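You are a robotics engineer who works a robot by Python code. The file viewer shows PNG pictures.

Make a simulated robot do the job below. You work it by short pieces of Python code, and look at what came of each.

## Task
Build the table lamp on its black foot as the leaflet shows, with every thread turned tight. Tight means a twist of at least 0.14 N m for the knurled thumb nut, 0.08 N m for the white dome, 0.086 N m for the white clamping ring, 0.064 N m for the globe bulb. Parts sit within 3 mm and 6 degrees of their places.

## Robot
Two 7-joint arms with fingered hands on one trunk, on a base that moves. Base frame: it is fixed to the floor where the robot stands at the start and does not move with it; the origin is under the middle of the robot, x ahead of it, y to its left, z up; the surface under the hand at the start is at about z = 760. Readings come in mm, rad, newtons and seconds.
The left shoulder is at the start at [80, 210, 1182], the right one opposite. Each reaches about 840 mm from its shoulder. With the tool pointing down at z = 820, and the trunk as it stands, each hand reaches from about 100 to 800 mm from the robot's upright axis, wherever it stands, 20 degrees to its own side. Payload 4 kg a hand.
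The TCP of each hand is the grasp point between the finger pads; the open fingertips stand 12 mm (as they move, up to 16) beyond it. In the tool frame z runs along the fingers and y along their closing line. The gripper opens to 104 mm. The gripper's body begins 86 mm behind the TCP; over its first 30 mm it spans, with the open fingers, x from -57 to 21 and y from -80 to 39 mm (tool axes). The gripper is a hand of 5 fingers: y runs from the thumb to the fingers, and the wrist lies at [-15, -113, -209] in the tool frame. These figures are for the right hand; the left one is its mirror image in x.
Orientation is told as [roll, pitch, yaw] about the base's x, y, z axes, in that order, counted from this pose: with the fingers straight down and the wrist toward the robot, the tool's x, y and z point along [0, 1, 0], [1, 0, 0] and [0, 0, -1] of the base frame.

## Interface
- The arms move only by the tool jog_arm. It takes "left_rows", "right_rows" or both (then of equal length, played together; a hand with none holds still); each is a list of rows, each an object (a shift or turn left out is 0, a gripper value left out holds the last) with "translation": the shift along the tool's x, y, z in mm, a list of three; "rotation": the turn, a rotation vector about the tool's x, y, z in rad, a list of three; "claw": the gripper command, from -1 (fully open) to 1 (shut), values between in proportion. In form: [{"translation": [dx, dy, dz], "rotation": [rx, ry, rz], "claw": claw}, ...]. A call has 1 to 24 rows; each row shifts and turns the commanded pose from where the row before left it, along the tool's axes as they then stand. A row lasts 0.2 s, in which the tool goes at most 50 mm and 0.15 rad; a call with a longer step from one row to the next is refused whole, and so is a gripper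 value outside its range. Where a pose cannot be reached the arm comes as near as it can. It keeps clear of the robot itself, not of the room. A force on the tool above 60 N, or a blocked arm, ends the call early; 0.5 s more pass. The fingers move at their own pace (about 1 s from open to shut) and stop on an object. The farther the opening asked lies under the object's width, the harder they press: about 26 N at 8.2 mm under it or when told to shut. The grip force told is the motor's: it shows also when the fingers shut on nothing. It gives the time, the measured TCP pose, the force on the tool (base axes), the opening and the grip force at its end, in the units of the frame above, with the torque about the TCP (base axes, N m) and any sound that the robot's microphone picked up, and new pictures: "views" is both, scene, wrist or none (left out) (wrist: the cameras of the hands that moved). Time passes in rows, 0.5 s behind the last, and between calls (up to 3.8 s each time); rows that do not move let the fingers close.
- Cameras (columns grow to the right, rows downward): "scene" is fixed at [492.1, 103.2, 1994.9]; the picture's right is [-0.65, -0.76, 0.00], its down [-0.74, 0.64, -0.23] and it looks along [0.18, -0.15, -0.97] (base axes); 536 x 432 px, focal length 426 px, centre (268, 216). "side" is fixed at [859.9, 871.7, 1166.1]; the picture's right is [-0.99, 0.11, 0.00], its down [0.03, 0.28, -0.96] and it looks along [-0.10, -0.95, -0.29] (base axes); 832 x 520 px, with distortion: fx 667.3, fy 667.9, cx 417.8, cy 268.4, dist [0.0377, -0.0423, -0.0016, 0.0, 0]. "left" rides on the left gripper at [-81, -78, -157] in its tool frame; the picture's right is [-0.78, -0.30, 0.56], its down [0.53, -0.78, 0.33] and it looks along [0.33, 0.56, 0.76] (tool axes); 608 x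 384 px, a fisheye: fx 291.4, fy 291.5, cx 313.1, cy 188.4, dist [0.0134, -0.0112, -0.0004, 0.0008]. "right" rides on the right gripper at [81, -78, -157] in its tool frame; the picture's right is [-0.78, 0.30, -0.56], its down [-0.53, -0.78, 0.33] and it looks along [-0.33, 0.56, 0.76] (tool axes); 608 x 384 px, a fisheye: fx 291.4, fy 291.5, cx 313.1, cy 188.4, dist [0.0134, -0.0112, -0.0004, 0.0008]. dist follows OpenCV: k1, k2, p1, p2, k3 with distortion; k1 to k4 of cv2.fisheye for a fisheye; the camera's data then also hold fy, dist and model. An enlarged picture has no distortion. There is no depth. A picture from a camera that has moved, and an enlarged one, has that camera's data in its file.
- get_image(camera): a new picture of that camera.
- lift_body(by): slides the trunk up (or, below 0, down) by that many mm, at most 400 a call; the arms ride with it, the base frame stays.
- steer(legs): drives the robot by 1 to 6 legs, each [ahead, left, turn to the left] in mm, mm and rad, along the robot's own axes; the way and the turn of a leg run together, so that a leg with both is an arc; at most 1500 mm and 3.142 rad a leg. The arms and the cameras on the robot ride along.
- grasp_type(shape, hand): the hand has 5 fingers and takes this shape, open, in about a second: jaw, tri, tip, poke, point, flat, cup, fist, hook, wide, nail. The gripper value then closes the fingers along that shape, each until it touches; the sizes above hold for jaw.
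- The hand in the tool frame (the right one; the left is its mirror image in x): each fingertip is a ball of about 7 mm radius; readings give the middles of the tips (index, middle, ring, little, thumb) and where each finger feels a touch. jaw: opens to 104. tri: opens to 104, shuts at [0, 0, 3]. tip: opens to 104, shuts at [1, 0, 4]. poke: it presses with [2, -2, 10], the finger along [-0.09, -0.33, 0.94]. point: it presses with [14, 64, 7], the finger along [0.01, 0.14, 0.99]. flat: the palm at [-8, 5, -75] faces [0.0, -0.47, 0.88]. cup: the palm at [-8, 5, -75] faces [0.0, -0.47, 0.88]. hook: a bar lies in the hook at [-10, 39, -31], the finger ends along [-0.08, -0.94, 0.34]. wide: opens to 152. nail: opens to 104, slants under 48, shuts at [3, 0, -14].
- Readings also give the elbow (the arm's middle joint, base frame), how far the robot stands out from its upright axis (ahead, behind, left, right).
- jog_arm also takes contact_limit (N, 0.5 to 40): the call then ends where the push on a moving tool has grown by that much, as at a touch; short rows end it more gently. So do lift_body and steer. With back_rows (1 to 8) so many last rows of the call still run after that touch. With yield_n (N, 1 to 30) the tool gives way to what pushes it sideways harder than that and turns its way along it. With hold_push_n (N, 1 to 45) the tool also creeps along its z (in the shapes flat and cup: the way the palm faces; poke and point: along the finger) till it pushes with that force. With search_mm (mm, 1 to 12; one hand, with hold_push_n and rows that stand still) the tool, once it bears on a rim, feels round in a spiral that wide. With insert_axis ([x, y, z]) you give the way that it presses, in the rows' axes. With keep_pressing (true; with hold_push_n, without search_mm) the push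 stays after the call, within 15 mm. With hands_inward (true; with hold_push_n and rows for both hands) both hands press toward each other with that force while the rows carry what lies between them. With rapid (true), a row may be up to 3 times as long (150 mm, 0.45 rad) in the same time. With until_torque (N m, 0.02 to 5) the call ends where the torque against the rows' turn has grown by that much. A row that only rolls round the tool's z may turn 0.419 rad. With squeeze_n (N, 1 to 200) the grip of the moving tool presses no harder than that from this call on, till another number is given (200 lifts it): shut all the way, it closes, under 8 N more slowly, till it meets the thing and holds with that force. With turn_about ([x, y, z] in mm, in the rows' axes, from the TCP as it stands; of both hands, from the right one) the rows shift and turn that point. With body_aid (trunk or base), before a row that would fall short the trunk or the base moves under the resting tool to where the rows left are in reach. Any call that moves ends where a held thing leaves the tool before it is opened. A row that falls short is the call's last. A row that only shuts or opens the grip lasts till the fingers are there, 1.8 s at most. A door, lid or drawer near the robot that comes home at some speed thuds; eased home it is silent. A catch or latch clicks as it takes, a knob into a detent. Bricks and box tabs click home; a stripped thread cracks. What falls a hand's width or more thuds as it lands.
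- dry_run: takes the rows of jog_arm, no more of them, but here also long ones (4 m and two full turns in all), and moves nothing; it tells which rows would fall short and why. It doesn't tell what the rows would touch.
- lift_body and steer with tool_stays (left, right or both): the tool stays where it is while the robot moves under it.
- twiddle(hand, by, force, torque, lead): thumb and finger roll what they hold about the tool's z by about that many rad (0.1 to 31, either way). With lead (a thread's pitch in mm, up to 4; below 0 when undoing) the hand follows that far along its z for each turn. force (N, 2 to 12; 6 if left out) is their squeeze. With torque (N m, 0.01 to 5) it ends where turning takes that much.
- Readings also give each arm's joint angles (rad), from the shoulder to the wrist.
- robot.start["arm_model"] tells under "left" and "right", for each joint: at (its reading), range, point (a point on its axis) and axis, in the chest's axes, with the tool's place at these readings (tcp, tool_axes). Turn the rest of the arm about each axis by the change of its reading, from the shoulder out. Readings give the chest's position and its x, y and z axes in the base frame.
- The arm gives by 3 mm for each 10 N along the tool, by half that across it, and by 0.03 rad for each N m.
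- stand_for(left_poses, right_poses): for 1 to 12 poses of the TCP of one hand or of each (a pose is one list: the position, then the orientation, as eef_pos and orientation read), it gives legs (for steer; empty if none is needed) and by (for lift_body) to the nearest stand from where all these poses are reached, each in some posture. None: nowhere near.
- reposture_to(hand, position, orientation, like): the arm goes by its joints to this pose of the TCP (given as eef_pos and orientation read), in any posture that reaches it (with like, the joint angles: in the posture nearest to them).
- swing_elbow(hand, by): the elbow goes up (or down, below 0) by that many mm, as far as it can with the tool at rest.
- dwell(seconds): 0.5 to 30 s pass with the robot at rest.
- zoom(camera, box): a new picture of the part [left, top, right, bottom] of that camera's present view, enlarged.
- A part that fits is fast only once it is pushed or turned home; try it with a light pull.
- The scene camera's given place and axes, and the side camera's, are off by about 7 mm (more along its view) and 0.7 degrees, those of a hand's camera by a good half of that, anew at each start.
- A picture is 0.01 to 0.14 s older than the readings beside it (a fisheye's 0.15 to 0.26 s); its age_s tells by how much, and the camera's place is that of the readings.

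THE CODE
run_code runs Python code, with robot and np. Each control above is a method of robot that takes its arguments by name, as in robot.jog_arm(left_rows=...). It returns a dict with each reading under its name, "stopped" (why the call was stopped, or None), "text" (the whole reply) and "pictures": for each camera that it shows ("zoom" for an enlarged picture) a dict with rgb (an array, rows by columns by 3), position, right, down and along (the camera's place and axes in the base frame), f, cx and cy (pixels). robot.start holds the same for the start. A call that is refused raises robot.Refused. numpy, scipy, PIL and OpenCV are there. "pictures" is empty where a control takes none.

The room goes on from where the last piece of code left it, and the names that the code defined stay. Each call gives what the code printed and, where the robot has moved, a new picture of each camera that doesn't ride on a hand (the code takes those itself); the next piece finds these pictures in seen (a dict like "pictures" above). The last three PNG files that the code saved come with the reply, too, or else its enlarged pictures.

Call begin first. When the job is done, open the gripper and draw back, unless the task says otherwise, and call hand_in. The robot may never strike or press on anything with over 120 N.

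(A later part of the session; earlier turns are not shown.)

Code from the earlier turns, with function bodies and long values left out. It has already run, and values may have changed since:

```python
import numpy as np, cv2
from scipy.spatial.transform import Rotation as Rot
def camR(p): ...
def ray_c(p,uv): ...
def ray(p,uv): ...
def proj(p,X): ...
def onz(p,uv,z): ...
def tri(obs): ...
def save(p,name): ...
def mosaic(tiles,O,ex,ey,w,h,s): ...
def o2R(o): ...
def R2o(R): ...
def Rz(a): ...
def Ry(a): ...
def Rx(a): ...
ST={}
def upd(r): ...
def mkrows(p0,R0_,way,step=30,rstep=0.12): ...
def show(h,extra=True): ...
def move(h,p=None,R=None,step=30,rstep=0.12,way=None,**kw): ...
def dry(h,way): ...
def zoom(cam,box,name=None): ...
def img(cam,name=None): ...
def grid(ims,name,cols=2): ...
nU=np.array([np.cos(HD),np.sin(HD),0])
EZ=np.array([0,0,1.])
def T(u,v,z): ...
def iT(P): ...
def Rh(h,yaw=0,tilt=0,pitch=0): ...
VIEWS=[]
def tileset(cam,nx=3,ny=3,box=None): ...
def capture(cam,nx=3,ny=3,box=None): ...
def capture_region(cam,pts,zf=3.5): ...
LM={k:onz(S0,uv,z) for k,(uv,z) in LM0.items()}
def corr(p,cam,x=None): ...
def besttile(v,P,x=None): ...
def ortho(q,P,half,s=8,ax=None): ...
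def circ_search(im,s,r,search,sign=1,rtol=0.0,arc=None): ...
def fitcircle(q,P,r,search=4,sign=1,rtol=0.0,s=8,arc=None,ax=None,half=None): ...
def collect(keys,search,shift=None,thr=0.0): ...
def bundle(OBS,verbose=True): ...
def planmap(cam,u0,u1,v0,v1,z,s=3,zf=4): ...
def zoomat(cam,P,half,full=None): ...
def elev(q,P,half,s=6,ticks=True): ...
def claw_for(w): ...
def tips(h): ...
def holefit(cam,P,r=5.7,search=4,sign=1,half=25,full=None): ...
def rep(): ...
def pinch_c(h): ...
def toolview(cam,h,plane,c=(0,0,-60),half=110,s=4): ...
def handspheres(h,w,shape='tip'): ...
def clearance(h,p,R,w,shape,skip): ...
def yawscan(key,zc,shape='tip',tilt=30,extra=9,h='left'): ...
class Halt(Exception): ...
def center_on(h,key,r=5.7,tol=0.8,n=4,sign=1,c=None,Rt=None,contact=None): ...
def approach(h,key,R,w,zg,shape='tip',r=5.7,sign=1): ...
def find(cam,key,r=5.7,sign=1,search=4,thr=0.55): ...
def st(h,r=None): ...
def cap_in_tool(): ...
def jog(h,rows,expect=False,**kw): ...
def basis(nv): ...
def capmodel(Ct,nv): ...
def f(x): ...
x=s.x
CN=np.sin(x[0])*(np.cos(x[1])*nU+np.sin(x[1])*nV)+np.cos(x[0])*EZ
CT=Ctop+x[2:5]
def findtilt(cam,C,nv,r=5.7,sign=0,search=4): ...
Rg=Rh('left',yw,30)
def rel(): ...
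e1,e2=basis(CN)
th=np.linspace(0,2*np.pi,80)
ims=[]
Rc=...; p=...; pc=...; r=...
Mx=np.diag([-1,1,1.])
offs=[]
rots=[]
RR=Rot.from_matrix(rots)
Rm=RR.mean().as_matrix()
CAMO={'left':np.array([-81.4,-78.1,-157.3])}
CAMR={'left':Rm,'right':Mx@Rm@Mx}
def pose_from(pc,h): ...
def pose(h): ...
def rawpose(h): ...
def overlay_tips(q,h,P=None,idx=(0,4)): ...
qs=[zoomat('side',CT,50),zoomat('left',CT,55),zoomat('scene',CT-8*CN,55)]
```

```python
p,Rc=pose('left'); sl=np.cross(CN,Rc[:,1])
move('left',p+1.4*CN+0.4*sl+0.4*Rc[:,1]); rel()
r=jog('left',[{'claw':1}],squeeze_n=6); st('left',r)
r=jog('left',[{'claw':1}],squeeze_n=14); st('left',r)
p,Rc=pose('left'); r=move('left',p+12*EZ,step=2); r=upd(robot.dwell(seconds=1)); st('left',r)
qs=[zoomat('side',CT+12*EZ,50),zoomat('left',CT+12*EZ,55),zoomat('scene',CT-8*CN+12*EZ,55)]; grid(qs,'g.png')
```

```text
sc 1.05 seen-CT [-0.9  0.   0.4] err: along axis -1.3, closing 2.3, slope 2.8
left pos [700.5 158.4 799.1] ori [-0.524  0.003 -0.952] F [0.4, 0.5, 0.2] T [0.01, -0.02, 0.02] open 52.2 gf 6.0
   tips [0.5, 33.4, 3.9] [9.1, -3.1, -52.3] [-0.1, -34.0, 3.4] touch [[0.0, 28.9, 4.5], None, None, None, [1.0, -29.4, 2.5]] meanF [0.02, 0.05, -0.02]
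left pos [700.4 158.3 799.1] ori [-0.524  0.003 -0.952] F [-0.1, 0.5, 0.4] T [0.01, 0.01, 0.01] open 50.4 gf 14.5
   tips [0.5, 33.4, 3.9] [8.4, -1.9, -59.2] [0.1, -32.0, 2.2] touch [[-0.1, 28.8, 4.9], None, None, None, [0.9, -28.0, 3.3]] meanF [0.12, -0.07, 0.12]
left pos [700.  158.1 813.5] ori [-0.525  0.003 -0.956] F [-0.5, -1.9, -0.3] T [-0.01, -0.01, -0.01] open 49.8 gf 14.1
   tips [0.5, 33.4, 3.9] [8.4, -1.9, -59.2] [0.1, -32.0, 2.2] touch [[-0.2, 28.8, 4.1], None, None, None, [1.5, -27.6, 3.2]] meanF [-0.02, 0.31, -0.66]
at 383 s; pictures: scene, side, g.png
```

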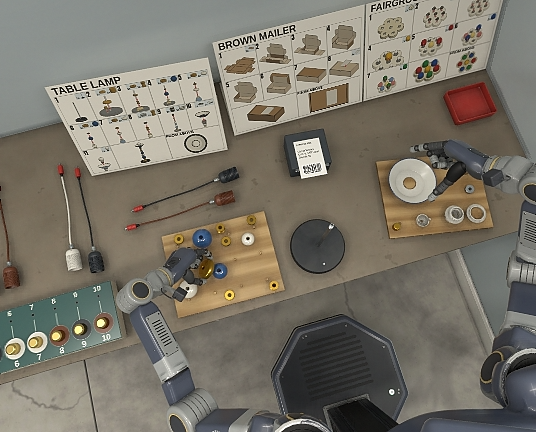

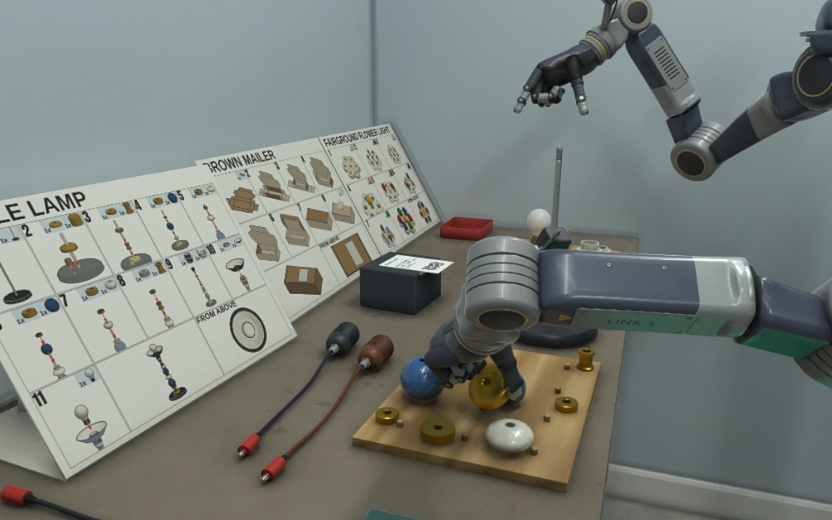

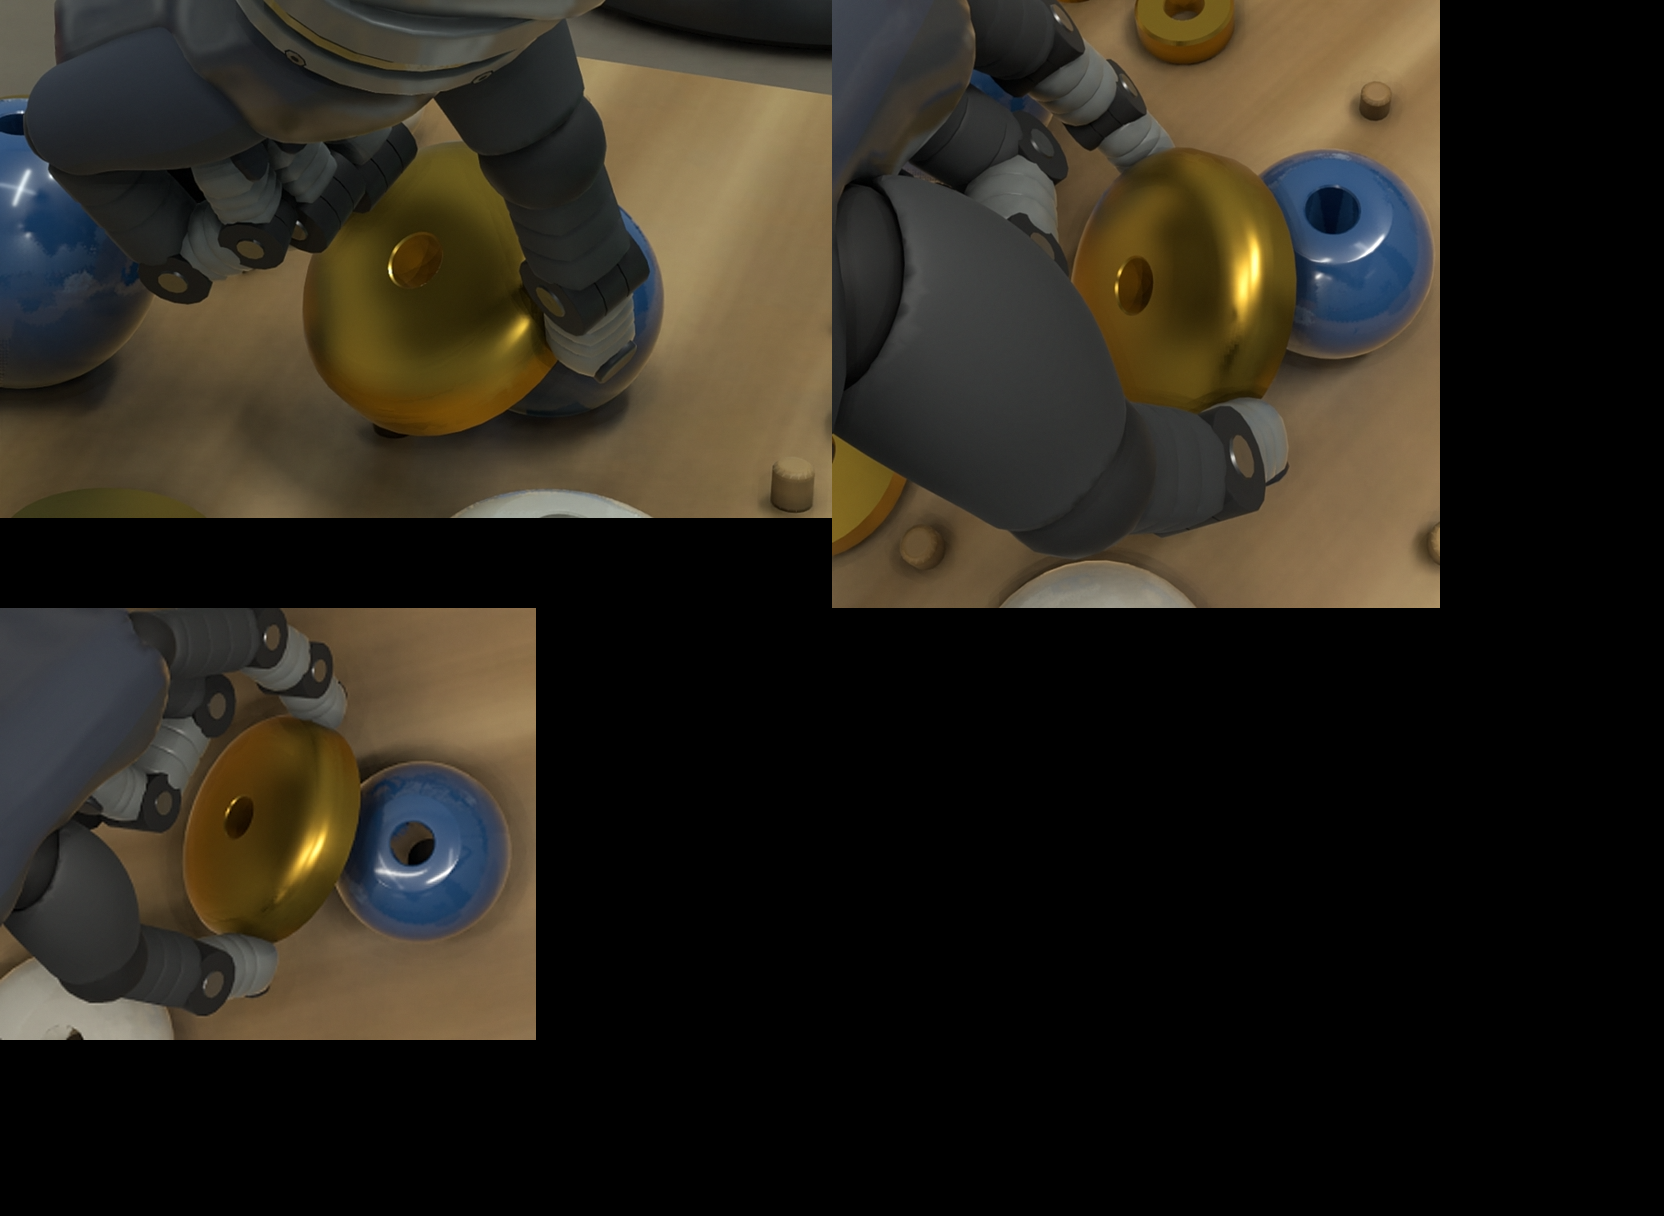

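```python
p,Rc=pose('left'); nT=Rg.T@CN
X,sc,q=findtilt('left',CT+14*EZ,CN); cT=Rc.T@(X-p); print('cap top in tool',cT.round(2),sc)
def capcheck():
    p,Rc=pose('left'); X,sc,q=findtilt('left',p+Rc@cT,Rc@nT); print('   cap top in tool',(Rc.T@(X-p)).round(2),round(sc,2),'open',ST['left_opening'],ST.get('left_touch')); return X
move('left',np.r_[p[:2],826],step=3); capcheck()
Rl=Rh('left',-40,30-np.degrees(x[0])); print('axis',Rl@nT)
tg=LM['disc']+27*EZ-Rl@cT
print(iT(tg),dry('left',[(tg,Rl)])[:100])
mid=(np.r_[p[:2],826]+tg)/2; mid[2]=820
Rm_=Rh('left',-35,5)
print(clearance('left',mid,Rm_,58,'tip',['cap']),clearance('left',tg-12*EZ,Rl,68,'tip',['cap']))
move('left',mid,Rm_,step=4,rstep=0.035); capcheck()
move('left',tg,Rl,step=4,rstep=0.035); X=capcheck(); print(iT(X-LM['disc']))
qs=[zoomat('side',LM['disc']+10*EZ,50),zoomat('left',LM['disc']+15*EZ,55)]; grid(qs,'g.png')
```

```text
cap top in tool [ 5.46  0.97 -7.04] 1.1461150092826844
   cap top in tool [ 5.36  0.95 -7.07] 1.22 open 50.1 [[0.3, 29.4, 4.7], None, None, None, [-0.1, -28.4, 2.9]]
axis [ 1.36760089e-16 -1.79614028e-16  1.00000000e+00]
[603.00640603 516.27821499 803.41127334] every row is in reach
left fingertips at the last pose, as now bent (base frame): [[785.0, 175.0, 79
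(np.float64(13.418314384422224), 'bigwhite') (np.float64(9.850983687070121), 'bigblue')
   cap top in tool [ 5.29  0.83 -7.09] 1.27 open 50.1 [[0.0, 29.0, 4.2], None, None, None, [0.1, -27.3, 2.4]]
   cap top in tool [ 5.23  1.03 -7.1 ] 1.25 open 50.1 [[0.2, 28.6, 3.0], None, None, None, [-0.6, -27.8, 2.6]]
[ 0.95671769 -0.50686813 29.40767451]
at 402 s; pictures: scene, side, g.png
```

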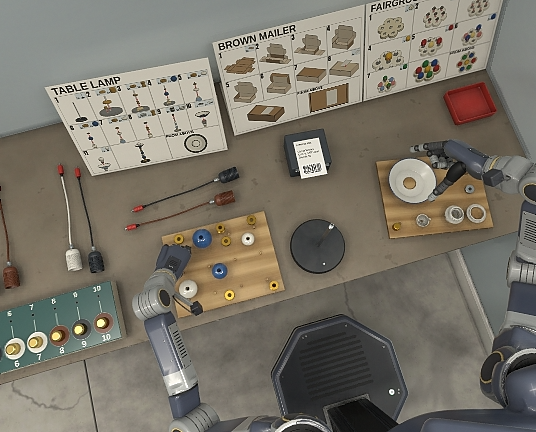

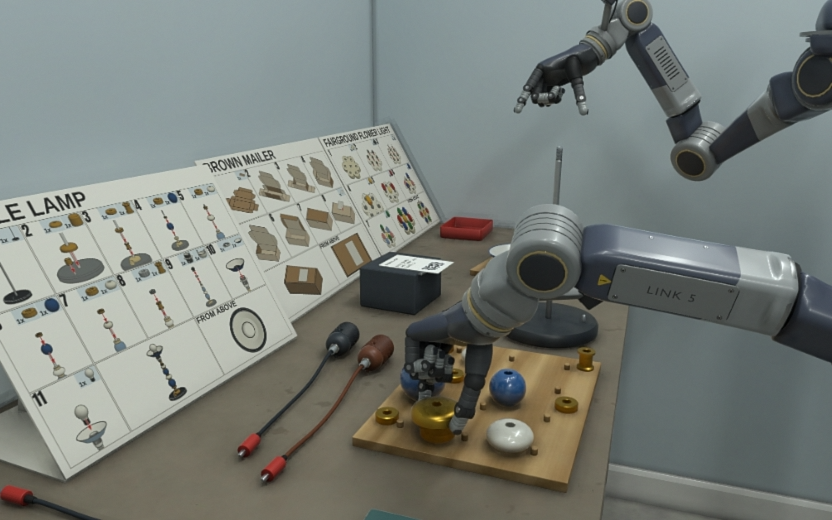

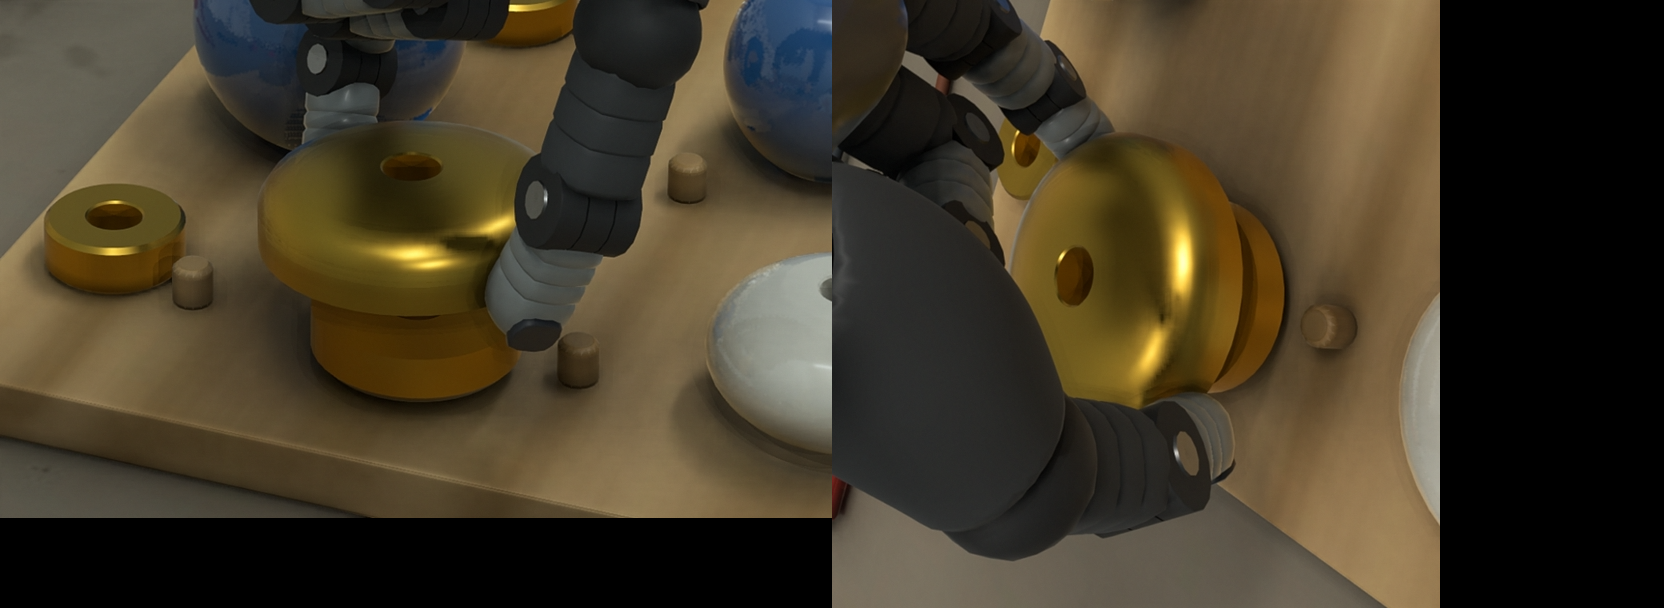

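```python
p,Rc=pose('left'); r=move('left',p-18*EZ,step=1.5,contact_limit=2,expect=True); st('left',r); X=capcheck(); print(iT(X-LM['disc']))
if not r['stopped']: raise Halt('no contact')
jog('left',[{'claw':claw_for(70)}]); st('left')
p,Rc=pose('left'); pc=p+Rc@np.array([0,0,3.7])
R=Rh('left',-40,30); LM['cap']=np.r_[X[:2],LM['disc'][2]+15]
pc=np.r_[pc[:2],LM['disc'][2]+4]
way=[(pc-Rh('left',-40,t)@np.array([0,0,3.7]),Rh('left',-40,t)) for t in [0,15,30]]
print(dry('left',way)[:300],[clearance('left',w[0],w[1],70,'tip',['cap','disc']) for w in way])
```

```text
STOPPED: stopped in row 12 (left hand): the force on the tool changed by as much as was asked; the commanded pose now l
left pos [767.3 204.8 791.2] ori [ 2.600e-01 -1.000e-03 -1.147e+00] F [0.0, -1.1, 0.5] T [-0.02, -0.05, -0.01] open 50.5 gf 14.2
   tips [0.5, 33.4, 3.9] [8.4, -1.9, -59.2] [-1.0, -32.9, 3.3] touch [[0.0, 29.3, 4.1], None, None, None, [0.1, -28.3, 2.9]] meanF None
   cap top in tool [ 5.28  0.84 -7.09] 1.25 open 50.5 [[0.0, 29.3, 4.1], None, None, None, [0.1, -28.3, 2.9]]
[-0.35550712 -1.19783778 15.59361103]
left pos [767.5 205.  791.1] ori [ 2.600e-01 -1.000e-03 -1.147e+00] F [-0.6, -0.6, 0.4] T [0.02, -0.01, 0.0] open 71.9 gf 0.0
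   tips [0.0, 42.4, 4.6] [8.7, -3.4, -48.0] [-0.3, -43.1, 2.9] touch None meanF [-0.26, 0.06, 0.06]
every row is in reach
left fingertips at the last pose, as now bent (base frame): [[787.0, 167.0, 787.0], [798.0, 222.0, 827.0], [813.0, 233.0, 826.0], [824.0, 239.0, 826.0], [752.0, 245.0, 788.0]] [(np.float64(12.570510546778214), 'bigblue'), (np.float64(15.631956980301375), 'bigblue'), (np.float64(16.865696384182474), 'ringA')]
at 412 s; pictures: scene, side, 605_zoom.png
```

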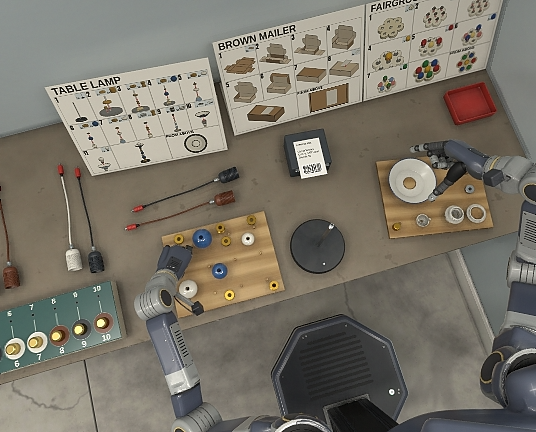

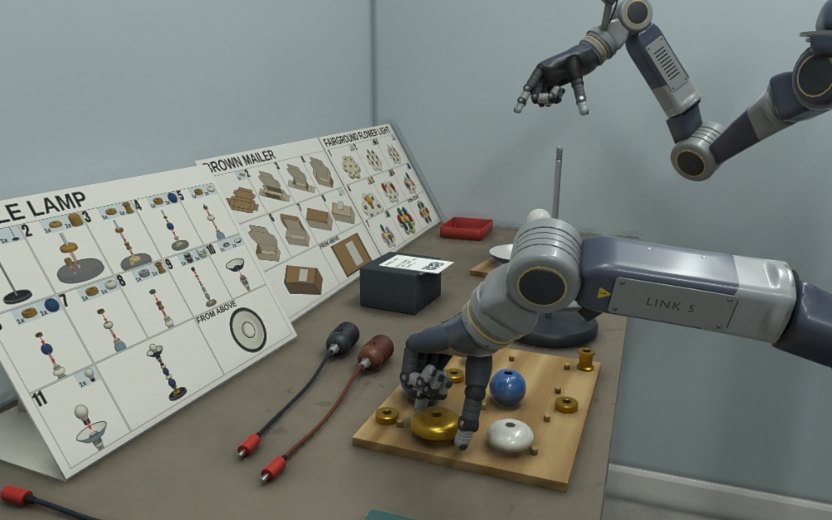

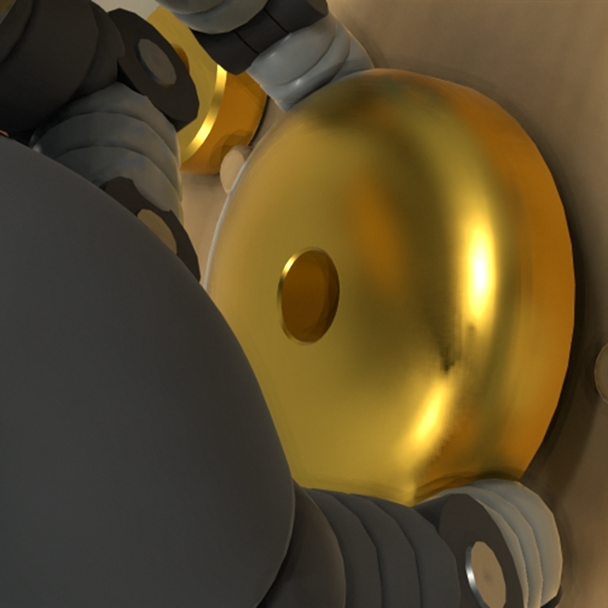

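```python
move('left',way=way,step=8,rstep=0.08,contact_limit=3)
def sample():
    q=zoomat('left',LM['cap'],30); X,rr,sc,vis=fitcircle(q,LM['cap'],5.7,4,0); p,Rc=pose('left')
    return iT(p+(LM['cap']-X)),iT(p),R2o(Rc),ST['left_joint angles']
s0=sample(); print(s0)
def nudge(h,d,Rc,**kw): return jog(h,[{'translation':[float(t) for t in Rc.T@np.asarray(d,float)]}],**kw)
p,Rc=pose('left'); acc=np.zeros(3)
for d in [(0,0,0),(.5,0,0),(.5,0,0),(.5,0,0),(.5,0,0),(-.5,0,0),(-.5,0,0),(-.5,0,0),(-.5,0,0),(0,.5,0),(0,.5,0),(0,-.5,0),(0,-.5,0),(0,0,1),(0,0,1),(0,0,1),(0,0,-1),(0,0,-1),(0,0,-1)]:
    nudge('left',T(*d),Rc); acc+=d; s=sample(); print(acc,'true',(s[0]-s0[0]).round(2),'campose',(s[1]-s0[1]).round(2),(s[2]-s0[2]).round(4))
```

```text
(array([604.09110097, 516.25168164, 791.26391266]), array([603.47110097, 517.15168164, 791.26391266]), array([-5.19291938e-01,  9.84552340e-04, -1.14282058e+00]), [0.695, 1.232, -0.913, 0.03, 1.642, -1.606, -1.304])
[0. 0. 0.] true [0. 0. 0.] campose [0. 0. 0.] [0. 0. 0.]
[0.5 0.  0. ] true [ 0.01 -0.    0.  ] campose [ 0.01 -0.    0.  ] [ 0.     -0.0001  0.    ]
[1. 0. 0.] true [0. 0. 0.] campose [0. 0. 0.] [0. 0. 0.]
[1.5 0.  0. ] true [0. 0. 0.] campose [0. 0. 0.] [0. 0. 0.]
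[2. 0. 0.] true [0.54 0.03 1.11] campose [2.62 0.71 1.11] [ 0.0011 -0.0002  0.0025]
[1.5 0.  0. ] true [0.61 0.11 1.11] campose [2.61 0.71 1.11] [ 0.001  -0.0002  0.0026]
[1. 0. 0.] true [-0.26 -0.03  1.53] campose [ 1.1  -0.67  1.53] [-0.0018 -0.0002 -0.0002]
[0.5 0.  0. ] true [-0.68 -0.71  0.54] campose [ 1.2  -0.11  0.54] [-0.0022 -0.0003 -0.0003]
[0. 0. 0.] true [-1.07  0.02  0.4 ] campose [-0.23 -0.14  0.4 ] [-0.002  -0.0011 -0.0003]
[0.  0.5 0. ] true [-1.07 -0.03  0.4 ] campose [-0.23 -0.15  0.4 ] [-0.0021 -0.0011 -0.0003]
[0. 1. 0.] true [-1.28  0.44 -0.42] campose [-0.06 -0.06 -0.42] [-0.0013 -0.001   0.0007]
[0.  0.5 0. ] true [-1.25 -0.06  0.98] campose [-0.33 -0.3   0.98] [-0.0018  0.0004  0.0012]
[0. 0. 0.] true [-1.21 -0.04  0.97] campose [-0.33 -0.28  0.97] [-0.0017  0.0005  0.0012]
[0. 0. 1.] true [-1.34 -0.35  1.58] campose [ 0.9  -2.27  1.58] [-0.0017 -0.0008  0.0006]
[0. 0. 2.] true [-1.33 -0.8   3.28] campose [ 0.55 -1.4   3.28] [-0.0024  0.0004  0.    ]
[0. 0. 3.] true [-1.83 -0.32  3.96] campose [-0.23  0.24  3.96] [-0.0002 -0.0008  0.0023]
[0. 0. 2.] true [-1.33 -0.01  3.76] campose [0.23 0.47 3.76] [-0.0001 -0.0007  0.0024]
[0. 0. 1.] true [-1.63 -0.31  1.16] campose [-0.21 -0.01  1.16] [-0.0009 -0.0007 -0.0014]
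[0. 0. 0.] true [-1.44 -0.93  0.82] campose [ 0.58 -1.43  0.82] [-0.002  -0.      0.0003]
at 459 s; pictures: scene, side, 683_zoom.png, 687_zoom.png, 691_zoom.png
```

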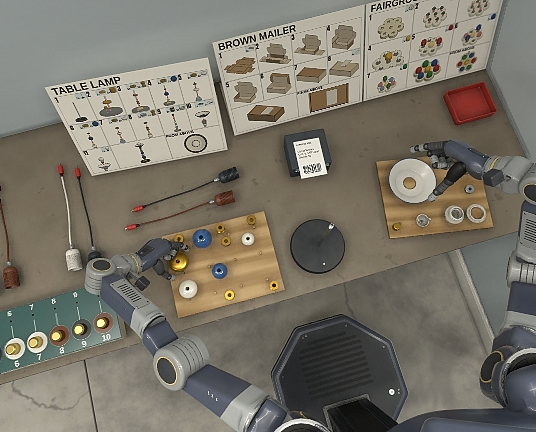

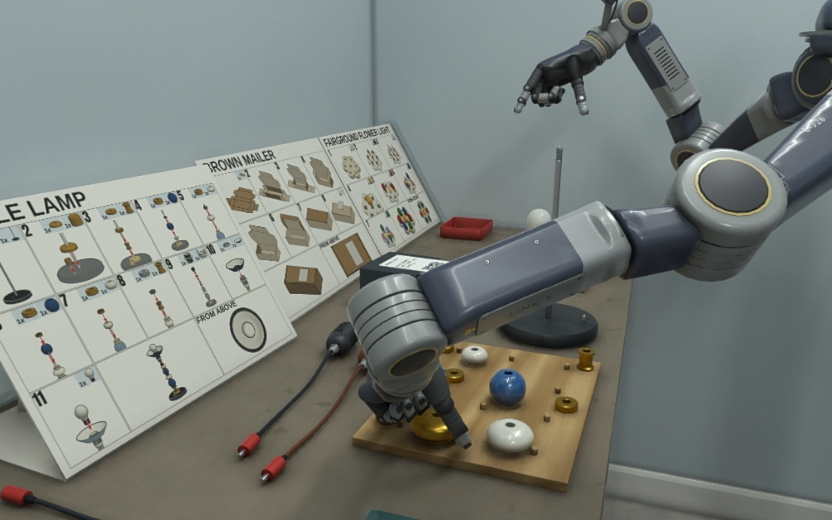

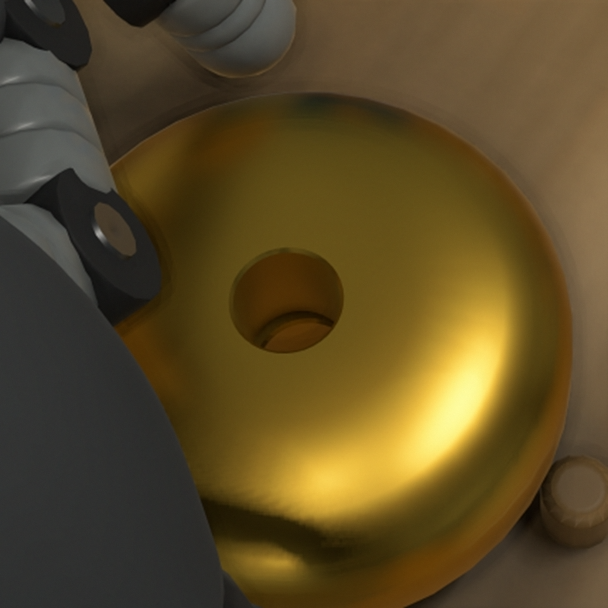

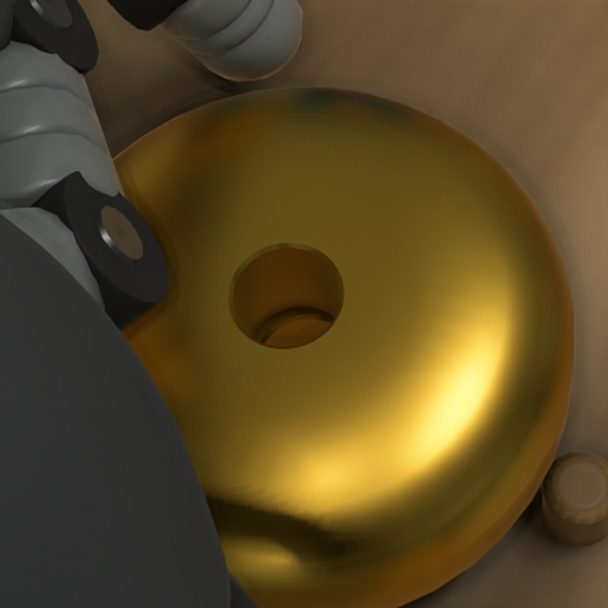

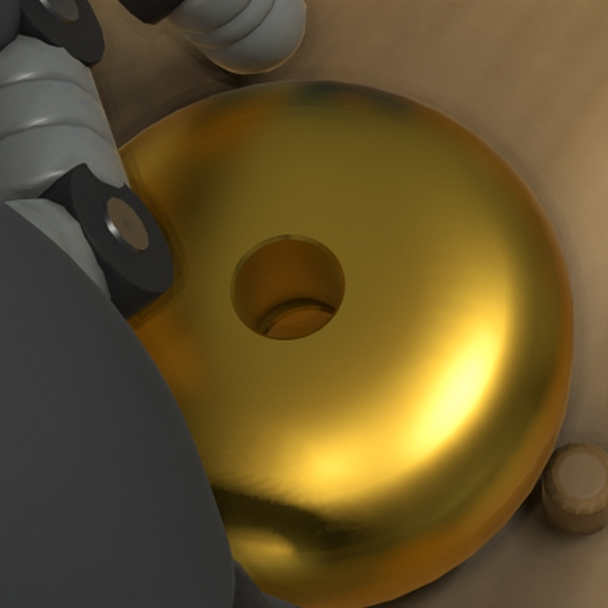

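```python
def pose(h):
    p1,R1=pose_from(img(h),h); p2,R2=rawpose(h)
    if np.linalg.norm(p1-p2)<6: p1=0.65*p1+0.35*p2
    return p1,R1
def rel_part(h,key,r=5.7,sign=1,c=None):
    # horizontal offset of part axis from pinch centre, using one and the same camera pose
    full=img(h); pc,Rc=pose_from(full,h); p2,_=rawpose(h); dz=0.35*(p2[2]-pc[2]) if abs(p2[2]-pc[2])<5 else 0
    P=LM[key]-dz*EZ
    q=zoomat(h,P,30,full); X,rr,sc,vis=fitcircle(q,P,r,4,sign)
    if sc<0.8: X,rr,sc,vis=fitcircle(q,P,r,4,0)
    if sc<0.55: save(q,'bad.png'); raise Halt('%s not found (%.2f)'%(key,sc))
    cc=pinch_c(h) if c is None else c
    e=X-(pc+Rc@cc)
    return e,Rc,Rc.T@(X-pc)
def center_on(h,key,r=5.7,tol=0.6,n=3,sign=1,c=None,Rt=None,contact=None):
    for i in range(n+1):
        e,Rc,ct=rel_part(h,key,r,sign,c); dz=e[2]; e[2]=0
        print('  err uv',iT(e)[:2].round(2),'top above pinch %.1f'%dz)
        if np.linalg.norm(e)<tol or i==n: return dz
        kw={'contact_limit':contact} if contact else {}
        nudge(h,e,Rc,**kw)
q,X,sc,vis=holefit('scene',LM['cap']); print(iT(X),sc)
if sc>0.8: LM['cap']=X
dz=center_on('left','cap'); print(ST['left_joint angles'])
qs=[zoomat('side',LM['disc']+5*EZ,50),zoomat('left',LM['disc']+10*EZ,55)]; grid([overlay_tips(q,'left') for q in qs],'g.png')
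```

```text
[607.36740685 517.57710817 799.61702318] 1.5365906256376252
  err uv [4.18 3.27] top above pinch 11.0
  err uv [1.3  0.39] top above pinch 10.2
  err uv [1.33 0.67] top above pinch 10.2
  err uv [1.28 0.66] top above pinch 10.2
[0.702, 1.229, -0.908, 0.044, 1.637, -1.599, -1.297]
at 471 s; pictures: scene, side, g.png
```

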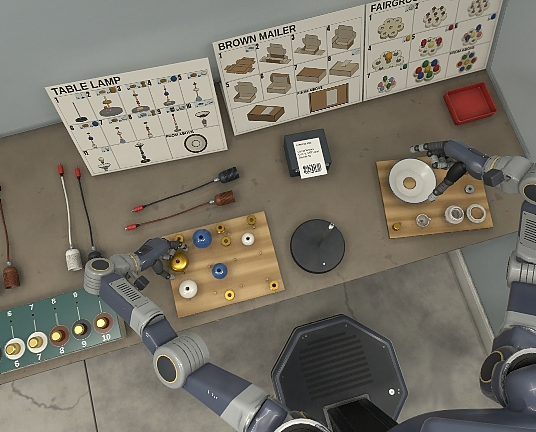

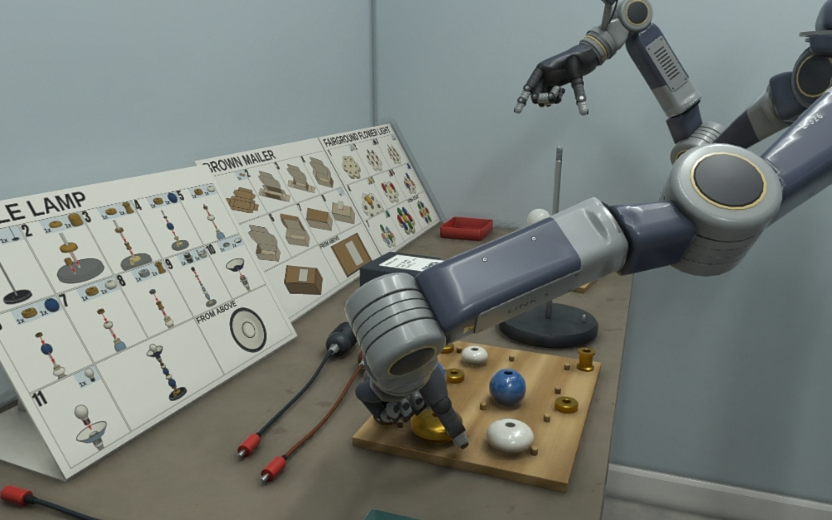

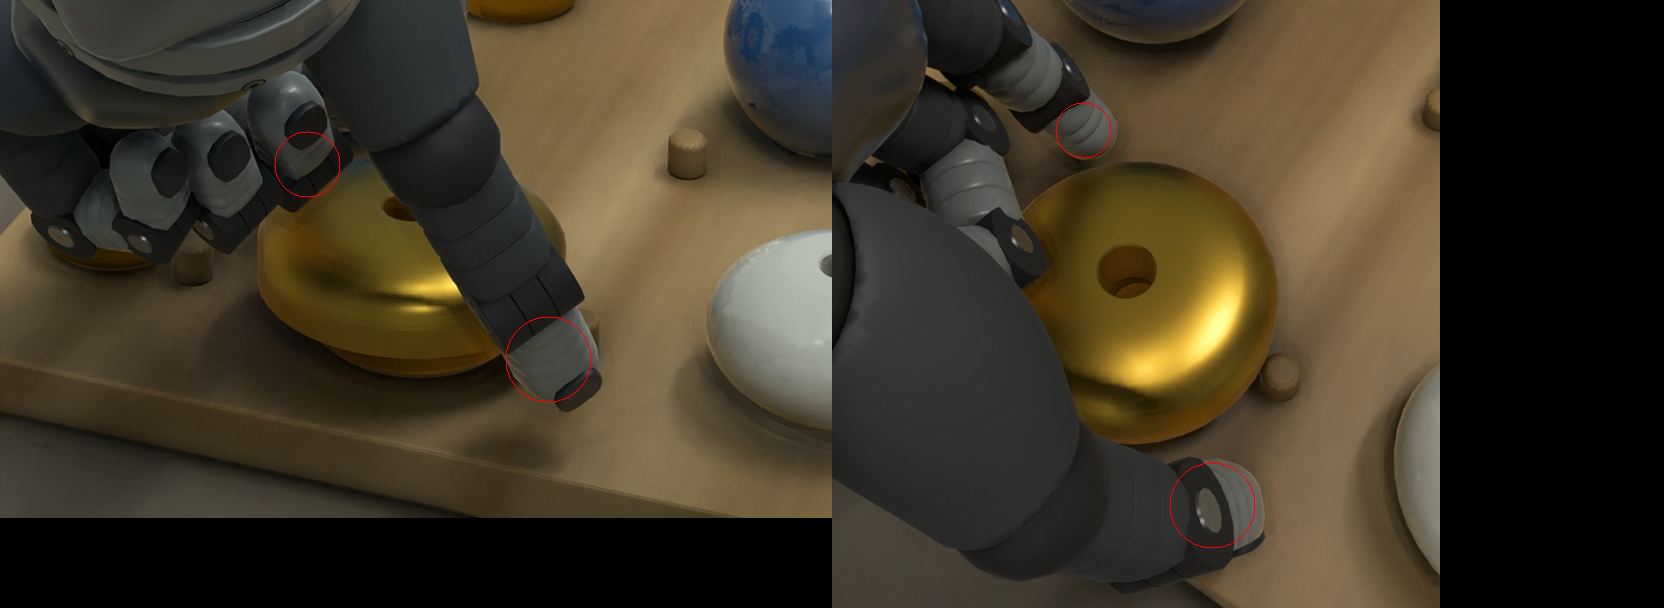

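```python
p,Rc=pose('left'); move('left',p+45*EZ-10*nU,step=10)
r=upd(robot.steer(legs=[[50,50,0]],tool_stays='both')); print(r['stopped'],r['robot x, y, heading'],r['left_joint angles'],iT(r['left_elbow']))
R=Rh('left',-40,30); pg=np.r_[LM['cap'][:2],LM['disc'][2]+3.2]-R@np.array([0,0,3.7])
move('left',pg+20*EZ,R,step=10); center_on('left','cap',n=1)
p,Rc=pose('left'); move('left',np.r_[p[:2],pg[2]],step=4,contact_limit=2.5)
dz=center_on('left','cap'); print(ST['left_joint angles'])
qs=[zoomat('side',LM['disc']+5*EZ,50),zoomat('left',LM['disc']+10*EZ,55)]; grid([overlay_tips(q,'left') for q in qs],'g.png')
```

```text
None [181.6, 94.9, -0.445] [1.107, 0.972, -1.005, 0.976, 1.578, -1.625, -0.803] [292.68895387 597.9888513  983.9       ]
  err uv [0.78 0.48] top above pinch -8.2
  err uv [-0.03  0.25] top above pinch -8.7
  err uv [0.16 0.41] top above pinch 12.6
[1.019, 0.951, -0.993, 0.787, 1.56, -1.574, -0.946]
at 489 s; pictures: scene, side, g.png
```

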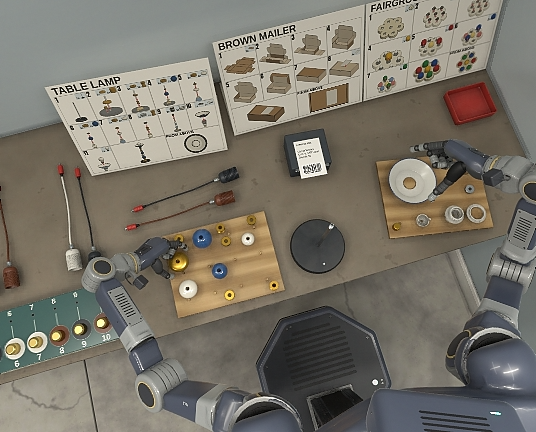

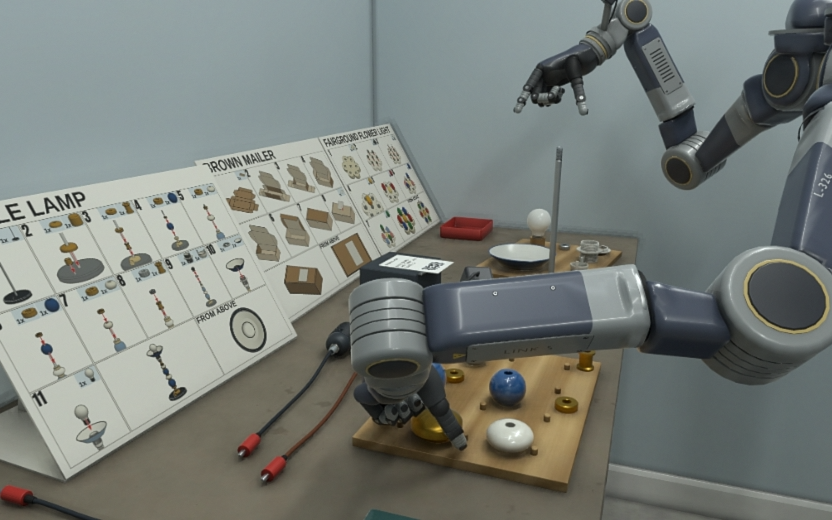

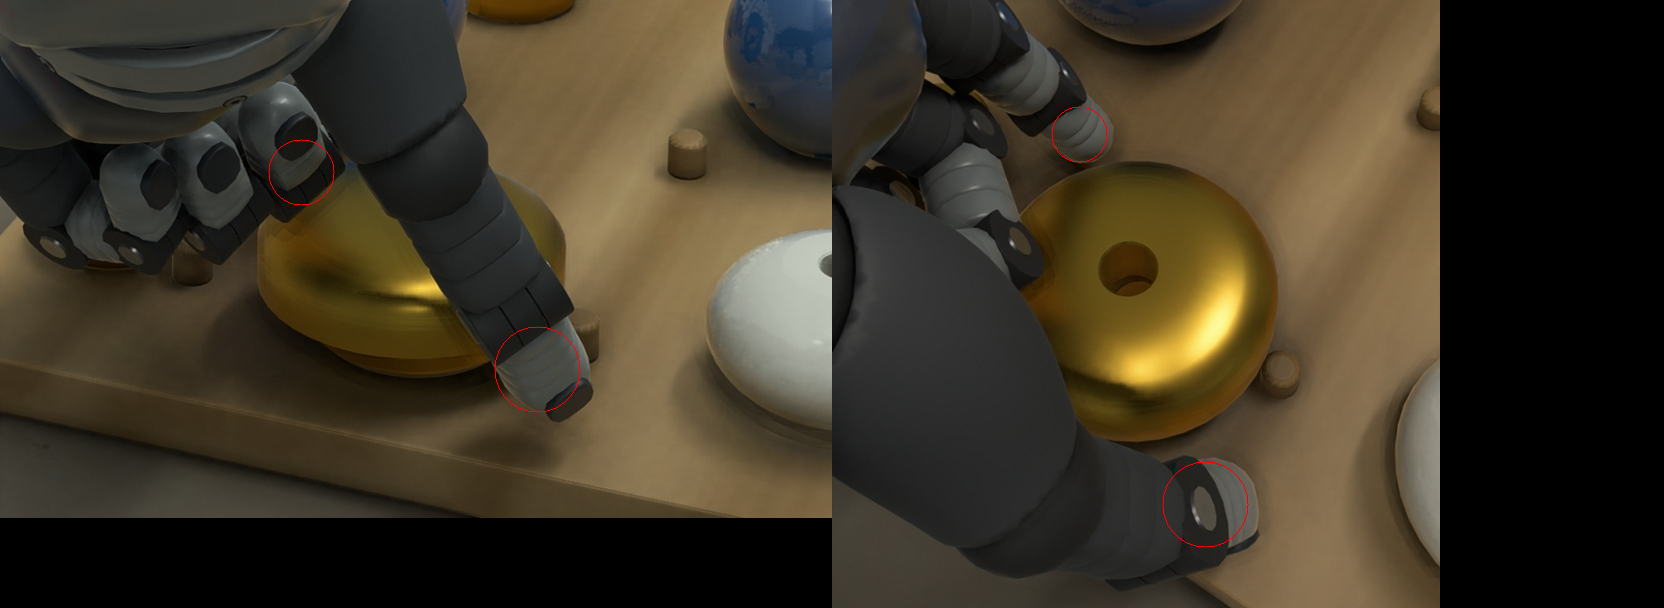

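```python
def pinch_c(h): return np.array([-1.0 if h=='left' else 0.0,0,3.7])
dz=center_on('left','cap',n=1)
r=jog('left',[{'claw':1}],squeeze_n=6); r=jog('left',[{'claw':1}],squeeze_n=14); st('left',r)
e,Rc,cT=rel_part('left','cap'); nT=Rc.T@EZ; print(cT.round(2))
p,Rc=pose('left'); move('left',p+15*EZ,step=3); capcheck()
move('left',p+70*EZ,step=8); capcheck()
ROD=LM['rodtop'].copy()
for yaw in [0,-20,20]:
    Rr=Rh('left',yaw,30); print(yaw,dry('left',[(T(570,400,900),Rr),(T(560,300,1090),Rr),(ROD+15*EZ,Rr),(ROD-270*EZ,Rr)])[:250])
for (u,v,z,yaw,tilt) in [(480,-30,1080,35,35),(470,-20,1070,45,35),(500,-40,1080,30,40)]:
    Rr=Rh('right',yaw,tilt); cp=T(u,v,z)+Rr@CAMO['right']; d=(Rr@CAMR['right']).T@(ROD-cp); print(iT(cp).round(),(d[:2]/d[2]).round(2),np.linalg.norm(d).round(),dry('right',[(T(u,v,z),Rr)])[:200])
```

```text
err uv [0.66 1.08] top above pinch 12.0
  err uv [-0.38 -0.34] top above pinch 10.8
left pos [774.7 206.3 790.7] ori [-0.522 -0.004 -1.146] F [0.5, 0.3, -0.4] T [-0.01, 0.05, 0.0] open 51.2 gf 14.2
   tips [0.5, 32.1, 3.5] [10.0, -3.2, -58.2] [-0.4, -33.9, 3.4] touch [[0.3, 28.6, 4.0], None, None, None, [-1.3, -29.0, 2.9]] meanF [0.16, -0.14, 0.05]
[-6.73 -0.33 -5.71]
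   cap top in tool [-7.6  -0.75 -5.21] 1.24 open 50.7 [[0.1, 28.3, 4.4], None, None, None, [-1.3, -30.0, 2.2]]
   cap top in tool [-6.78 -0.39 -5.68] 1.22 open 50.7 [[0.3, 27.8, 4.1], None, None, None, [-1.4, -29.3, 3.1]]
0 every row is in reach
left fingertips at the last pose, as now bent (base frame): [[577.0, -144.0, 785.0], [562.0, -93.0, 834.0], [567.0, -77.0, 832.0], [573.0, -65.0, 830.0], [517.0, -116.0, 786.0]]
-20 every row is in reach
left fingertips at the last pose, as now bent (base frame): [[570.0, -152.0, 785.0], [573.0, -100.0, 834.0], [584.0, -86.0, 832.0], [593.0, -77.0, 830.0], [523.0, -105.0, 786.0]]
20 every row is in reach
left fingertips at the last pose, as now bent (base frame): [[580.0, -133.0, 785.0], [549.0, -91.0, 834.0], [549.0, -74.0, 832.0], [550.0, -61.0, 830.0], [515.0, -127.0, 786.0]]
[ 430.  -94. 1256.] [-0.13 -0.28] 315.0 every row is in reach
right fingertips at the last pose, as now bent (base frame): [[477.0, -223.0, 1078.0], [422.0, -268.0, 1113.0], [421.0, -286.0, 1111.0], [423.0, -299.0, 1110.0], [360.0, -242.0, 
[ 431.  -92. 1246.] [ 0.01 -0.3 ] 307.0 every row is in reach
right fingertips at the last pose, as now bent (base frame): [[469.0, -200.0, 1068.0], [424.0, -254.0, 1103.0], [426.0, -272.0, 1101.0], [429.0, -284.0, 1100.0], [358.0, -239.0, 
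[ 452. -113. 1253.] [-0.24 -0.23] 319.0 every row is in reach
right fingertips at the last pose, as now bent (base frame): [[491.0, -246.0, 1079.0], [433.0, -289.0, 1110.0], [431.0, -306.0, 1106.0], [431.0, -319.0, 1104.0], [374.0, -255.0,
at 509 s; pictures: scene, side, 745_zoom.png, 751_zoom.png, 756_zoom.png
```

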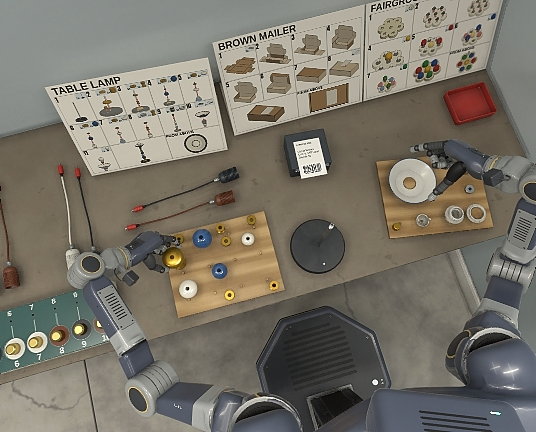

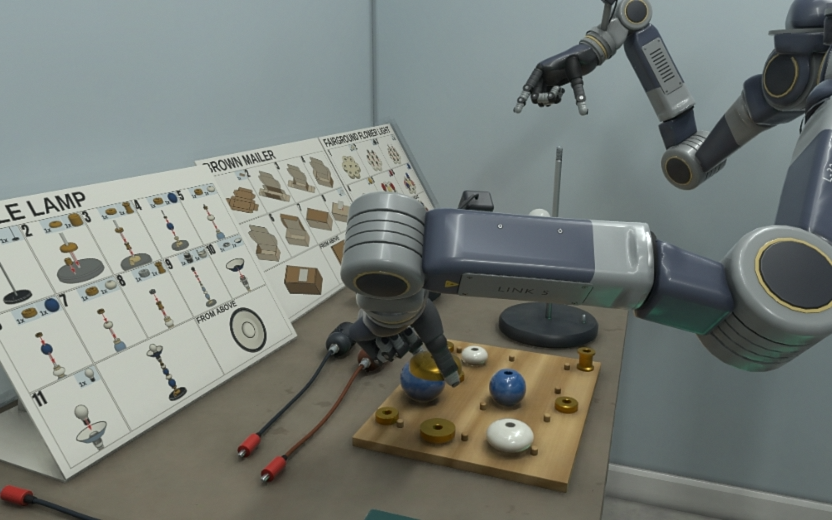

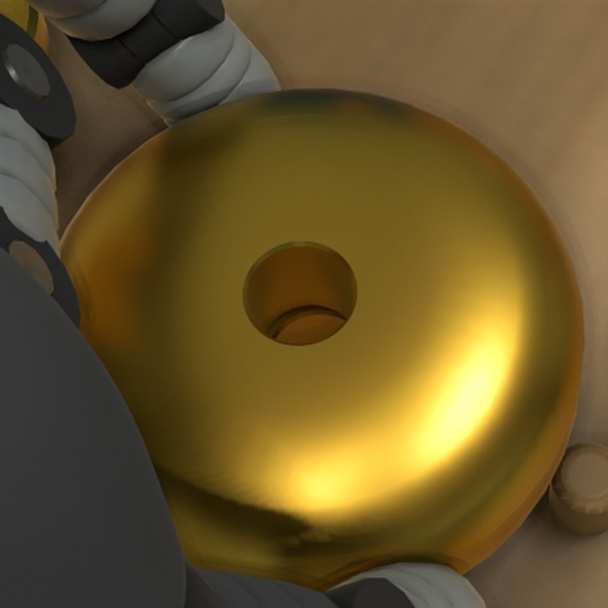

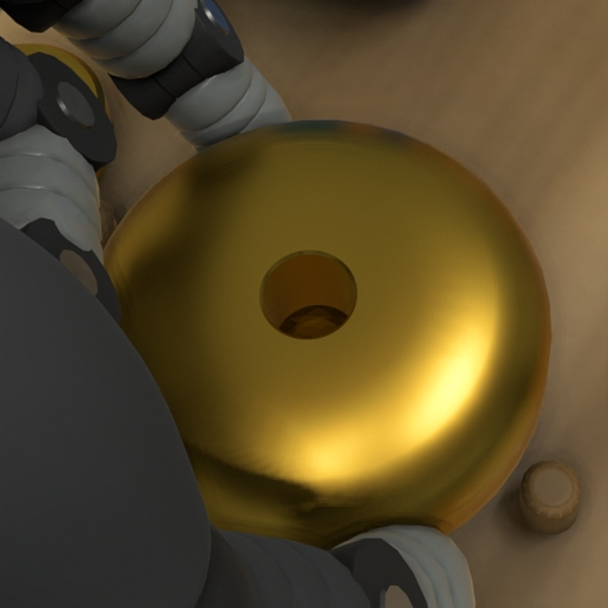

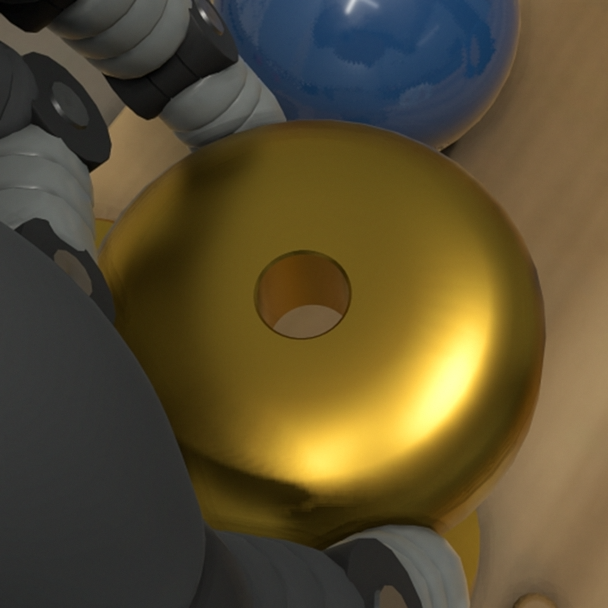

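```python
move('right',T(480,-30,1080),Rh('right',35,35)); upd(robot.dwell(seconds=0.5))
qR=zoomat('right',ROD,35); X,rr,sc,vis=fitcircle(qR,ROD,3.6,4,1); print('rod in right cam',iT(X-ROD),sc)
RODR=X.copy(); qS=zoomat('side',ROD,35)
Rr=Rh('left',0,30)
def hold_target(P,R,cT): return P-R@cT
move('left',T(570,420,920),Rr,step=15,rstep=0.07); move('left',T(560,300,1095),Rr,step=15); capcheck()
move('left',hold_target(ROD+(15+14)*EZ,Rr,cT),Rr,step=12); capcheck(); print(iT(ST['left_elbow']),ST['left_joint angles'])
P=ROD+15*EZ
grid([zoomat('side',P,45),zoomat('right',P,45),zoomat('left',P,60),zoomat('scene',P,45),qR,vis],'g.png',3)
```

```text
rod in right cam [ 0.06 -1.14  0.  ] 0.9184211348237992
   cap top in tool [-6.73 -1.15 -5.71] 1.14 open 49.8 [[1.3, 28.1, 4.3], None, None, None, [-1.0, -29.2, 3.0]]
   cap top in tool [-6.85 -0.88 -5.64] 1.21 open 49.8 [[0.9, 28.5, 3.5], None, None, None, [0.6, -29.8, 3.1]]
[ 466.01817767  497.2449176  1097.        ] [0.386, 1.382, -1.049, 2.044, 0.96, -1.614, 1.588]
at 535 s; pictures: scene, side
```

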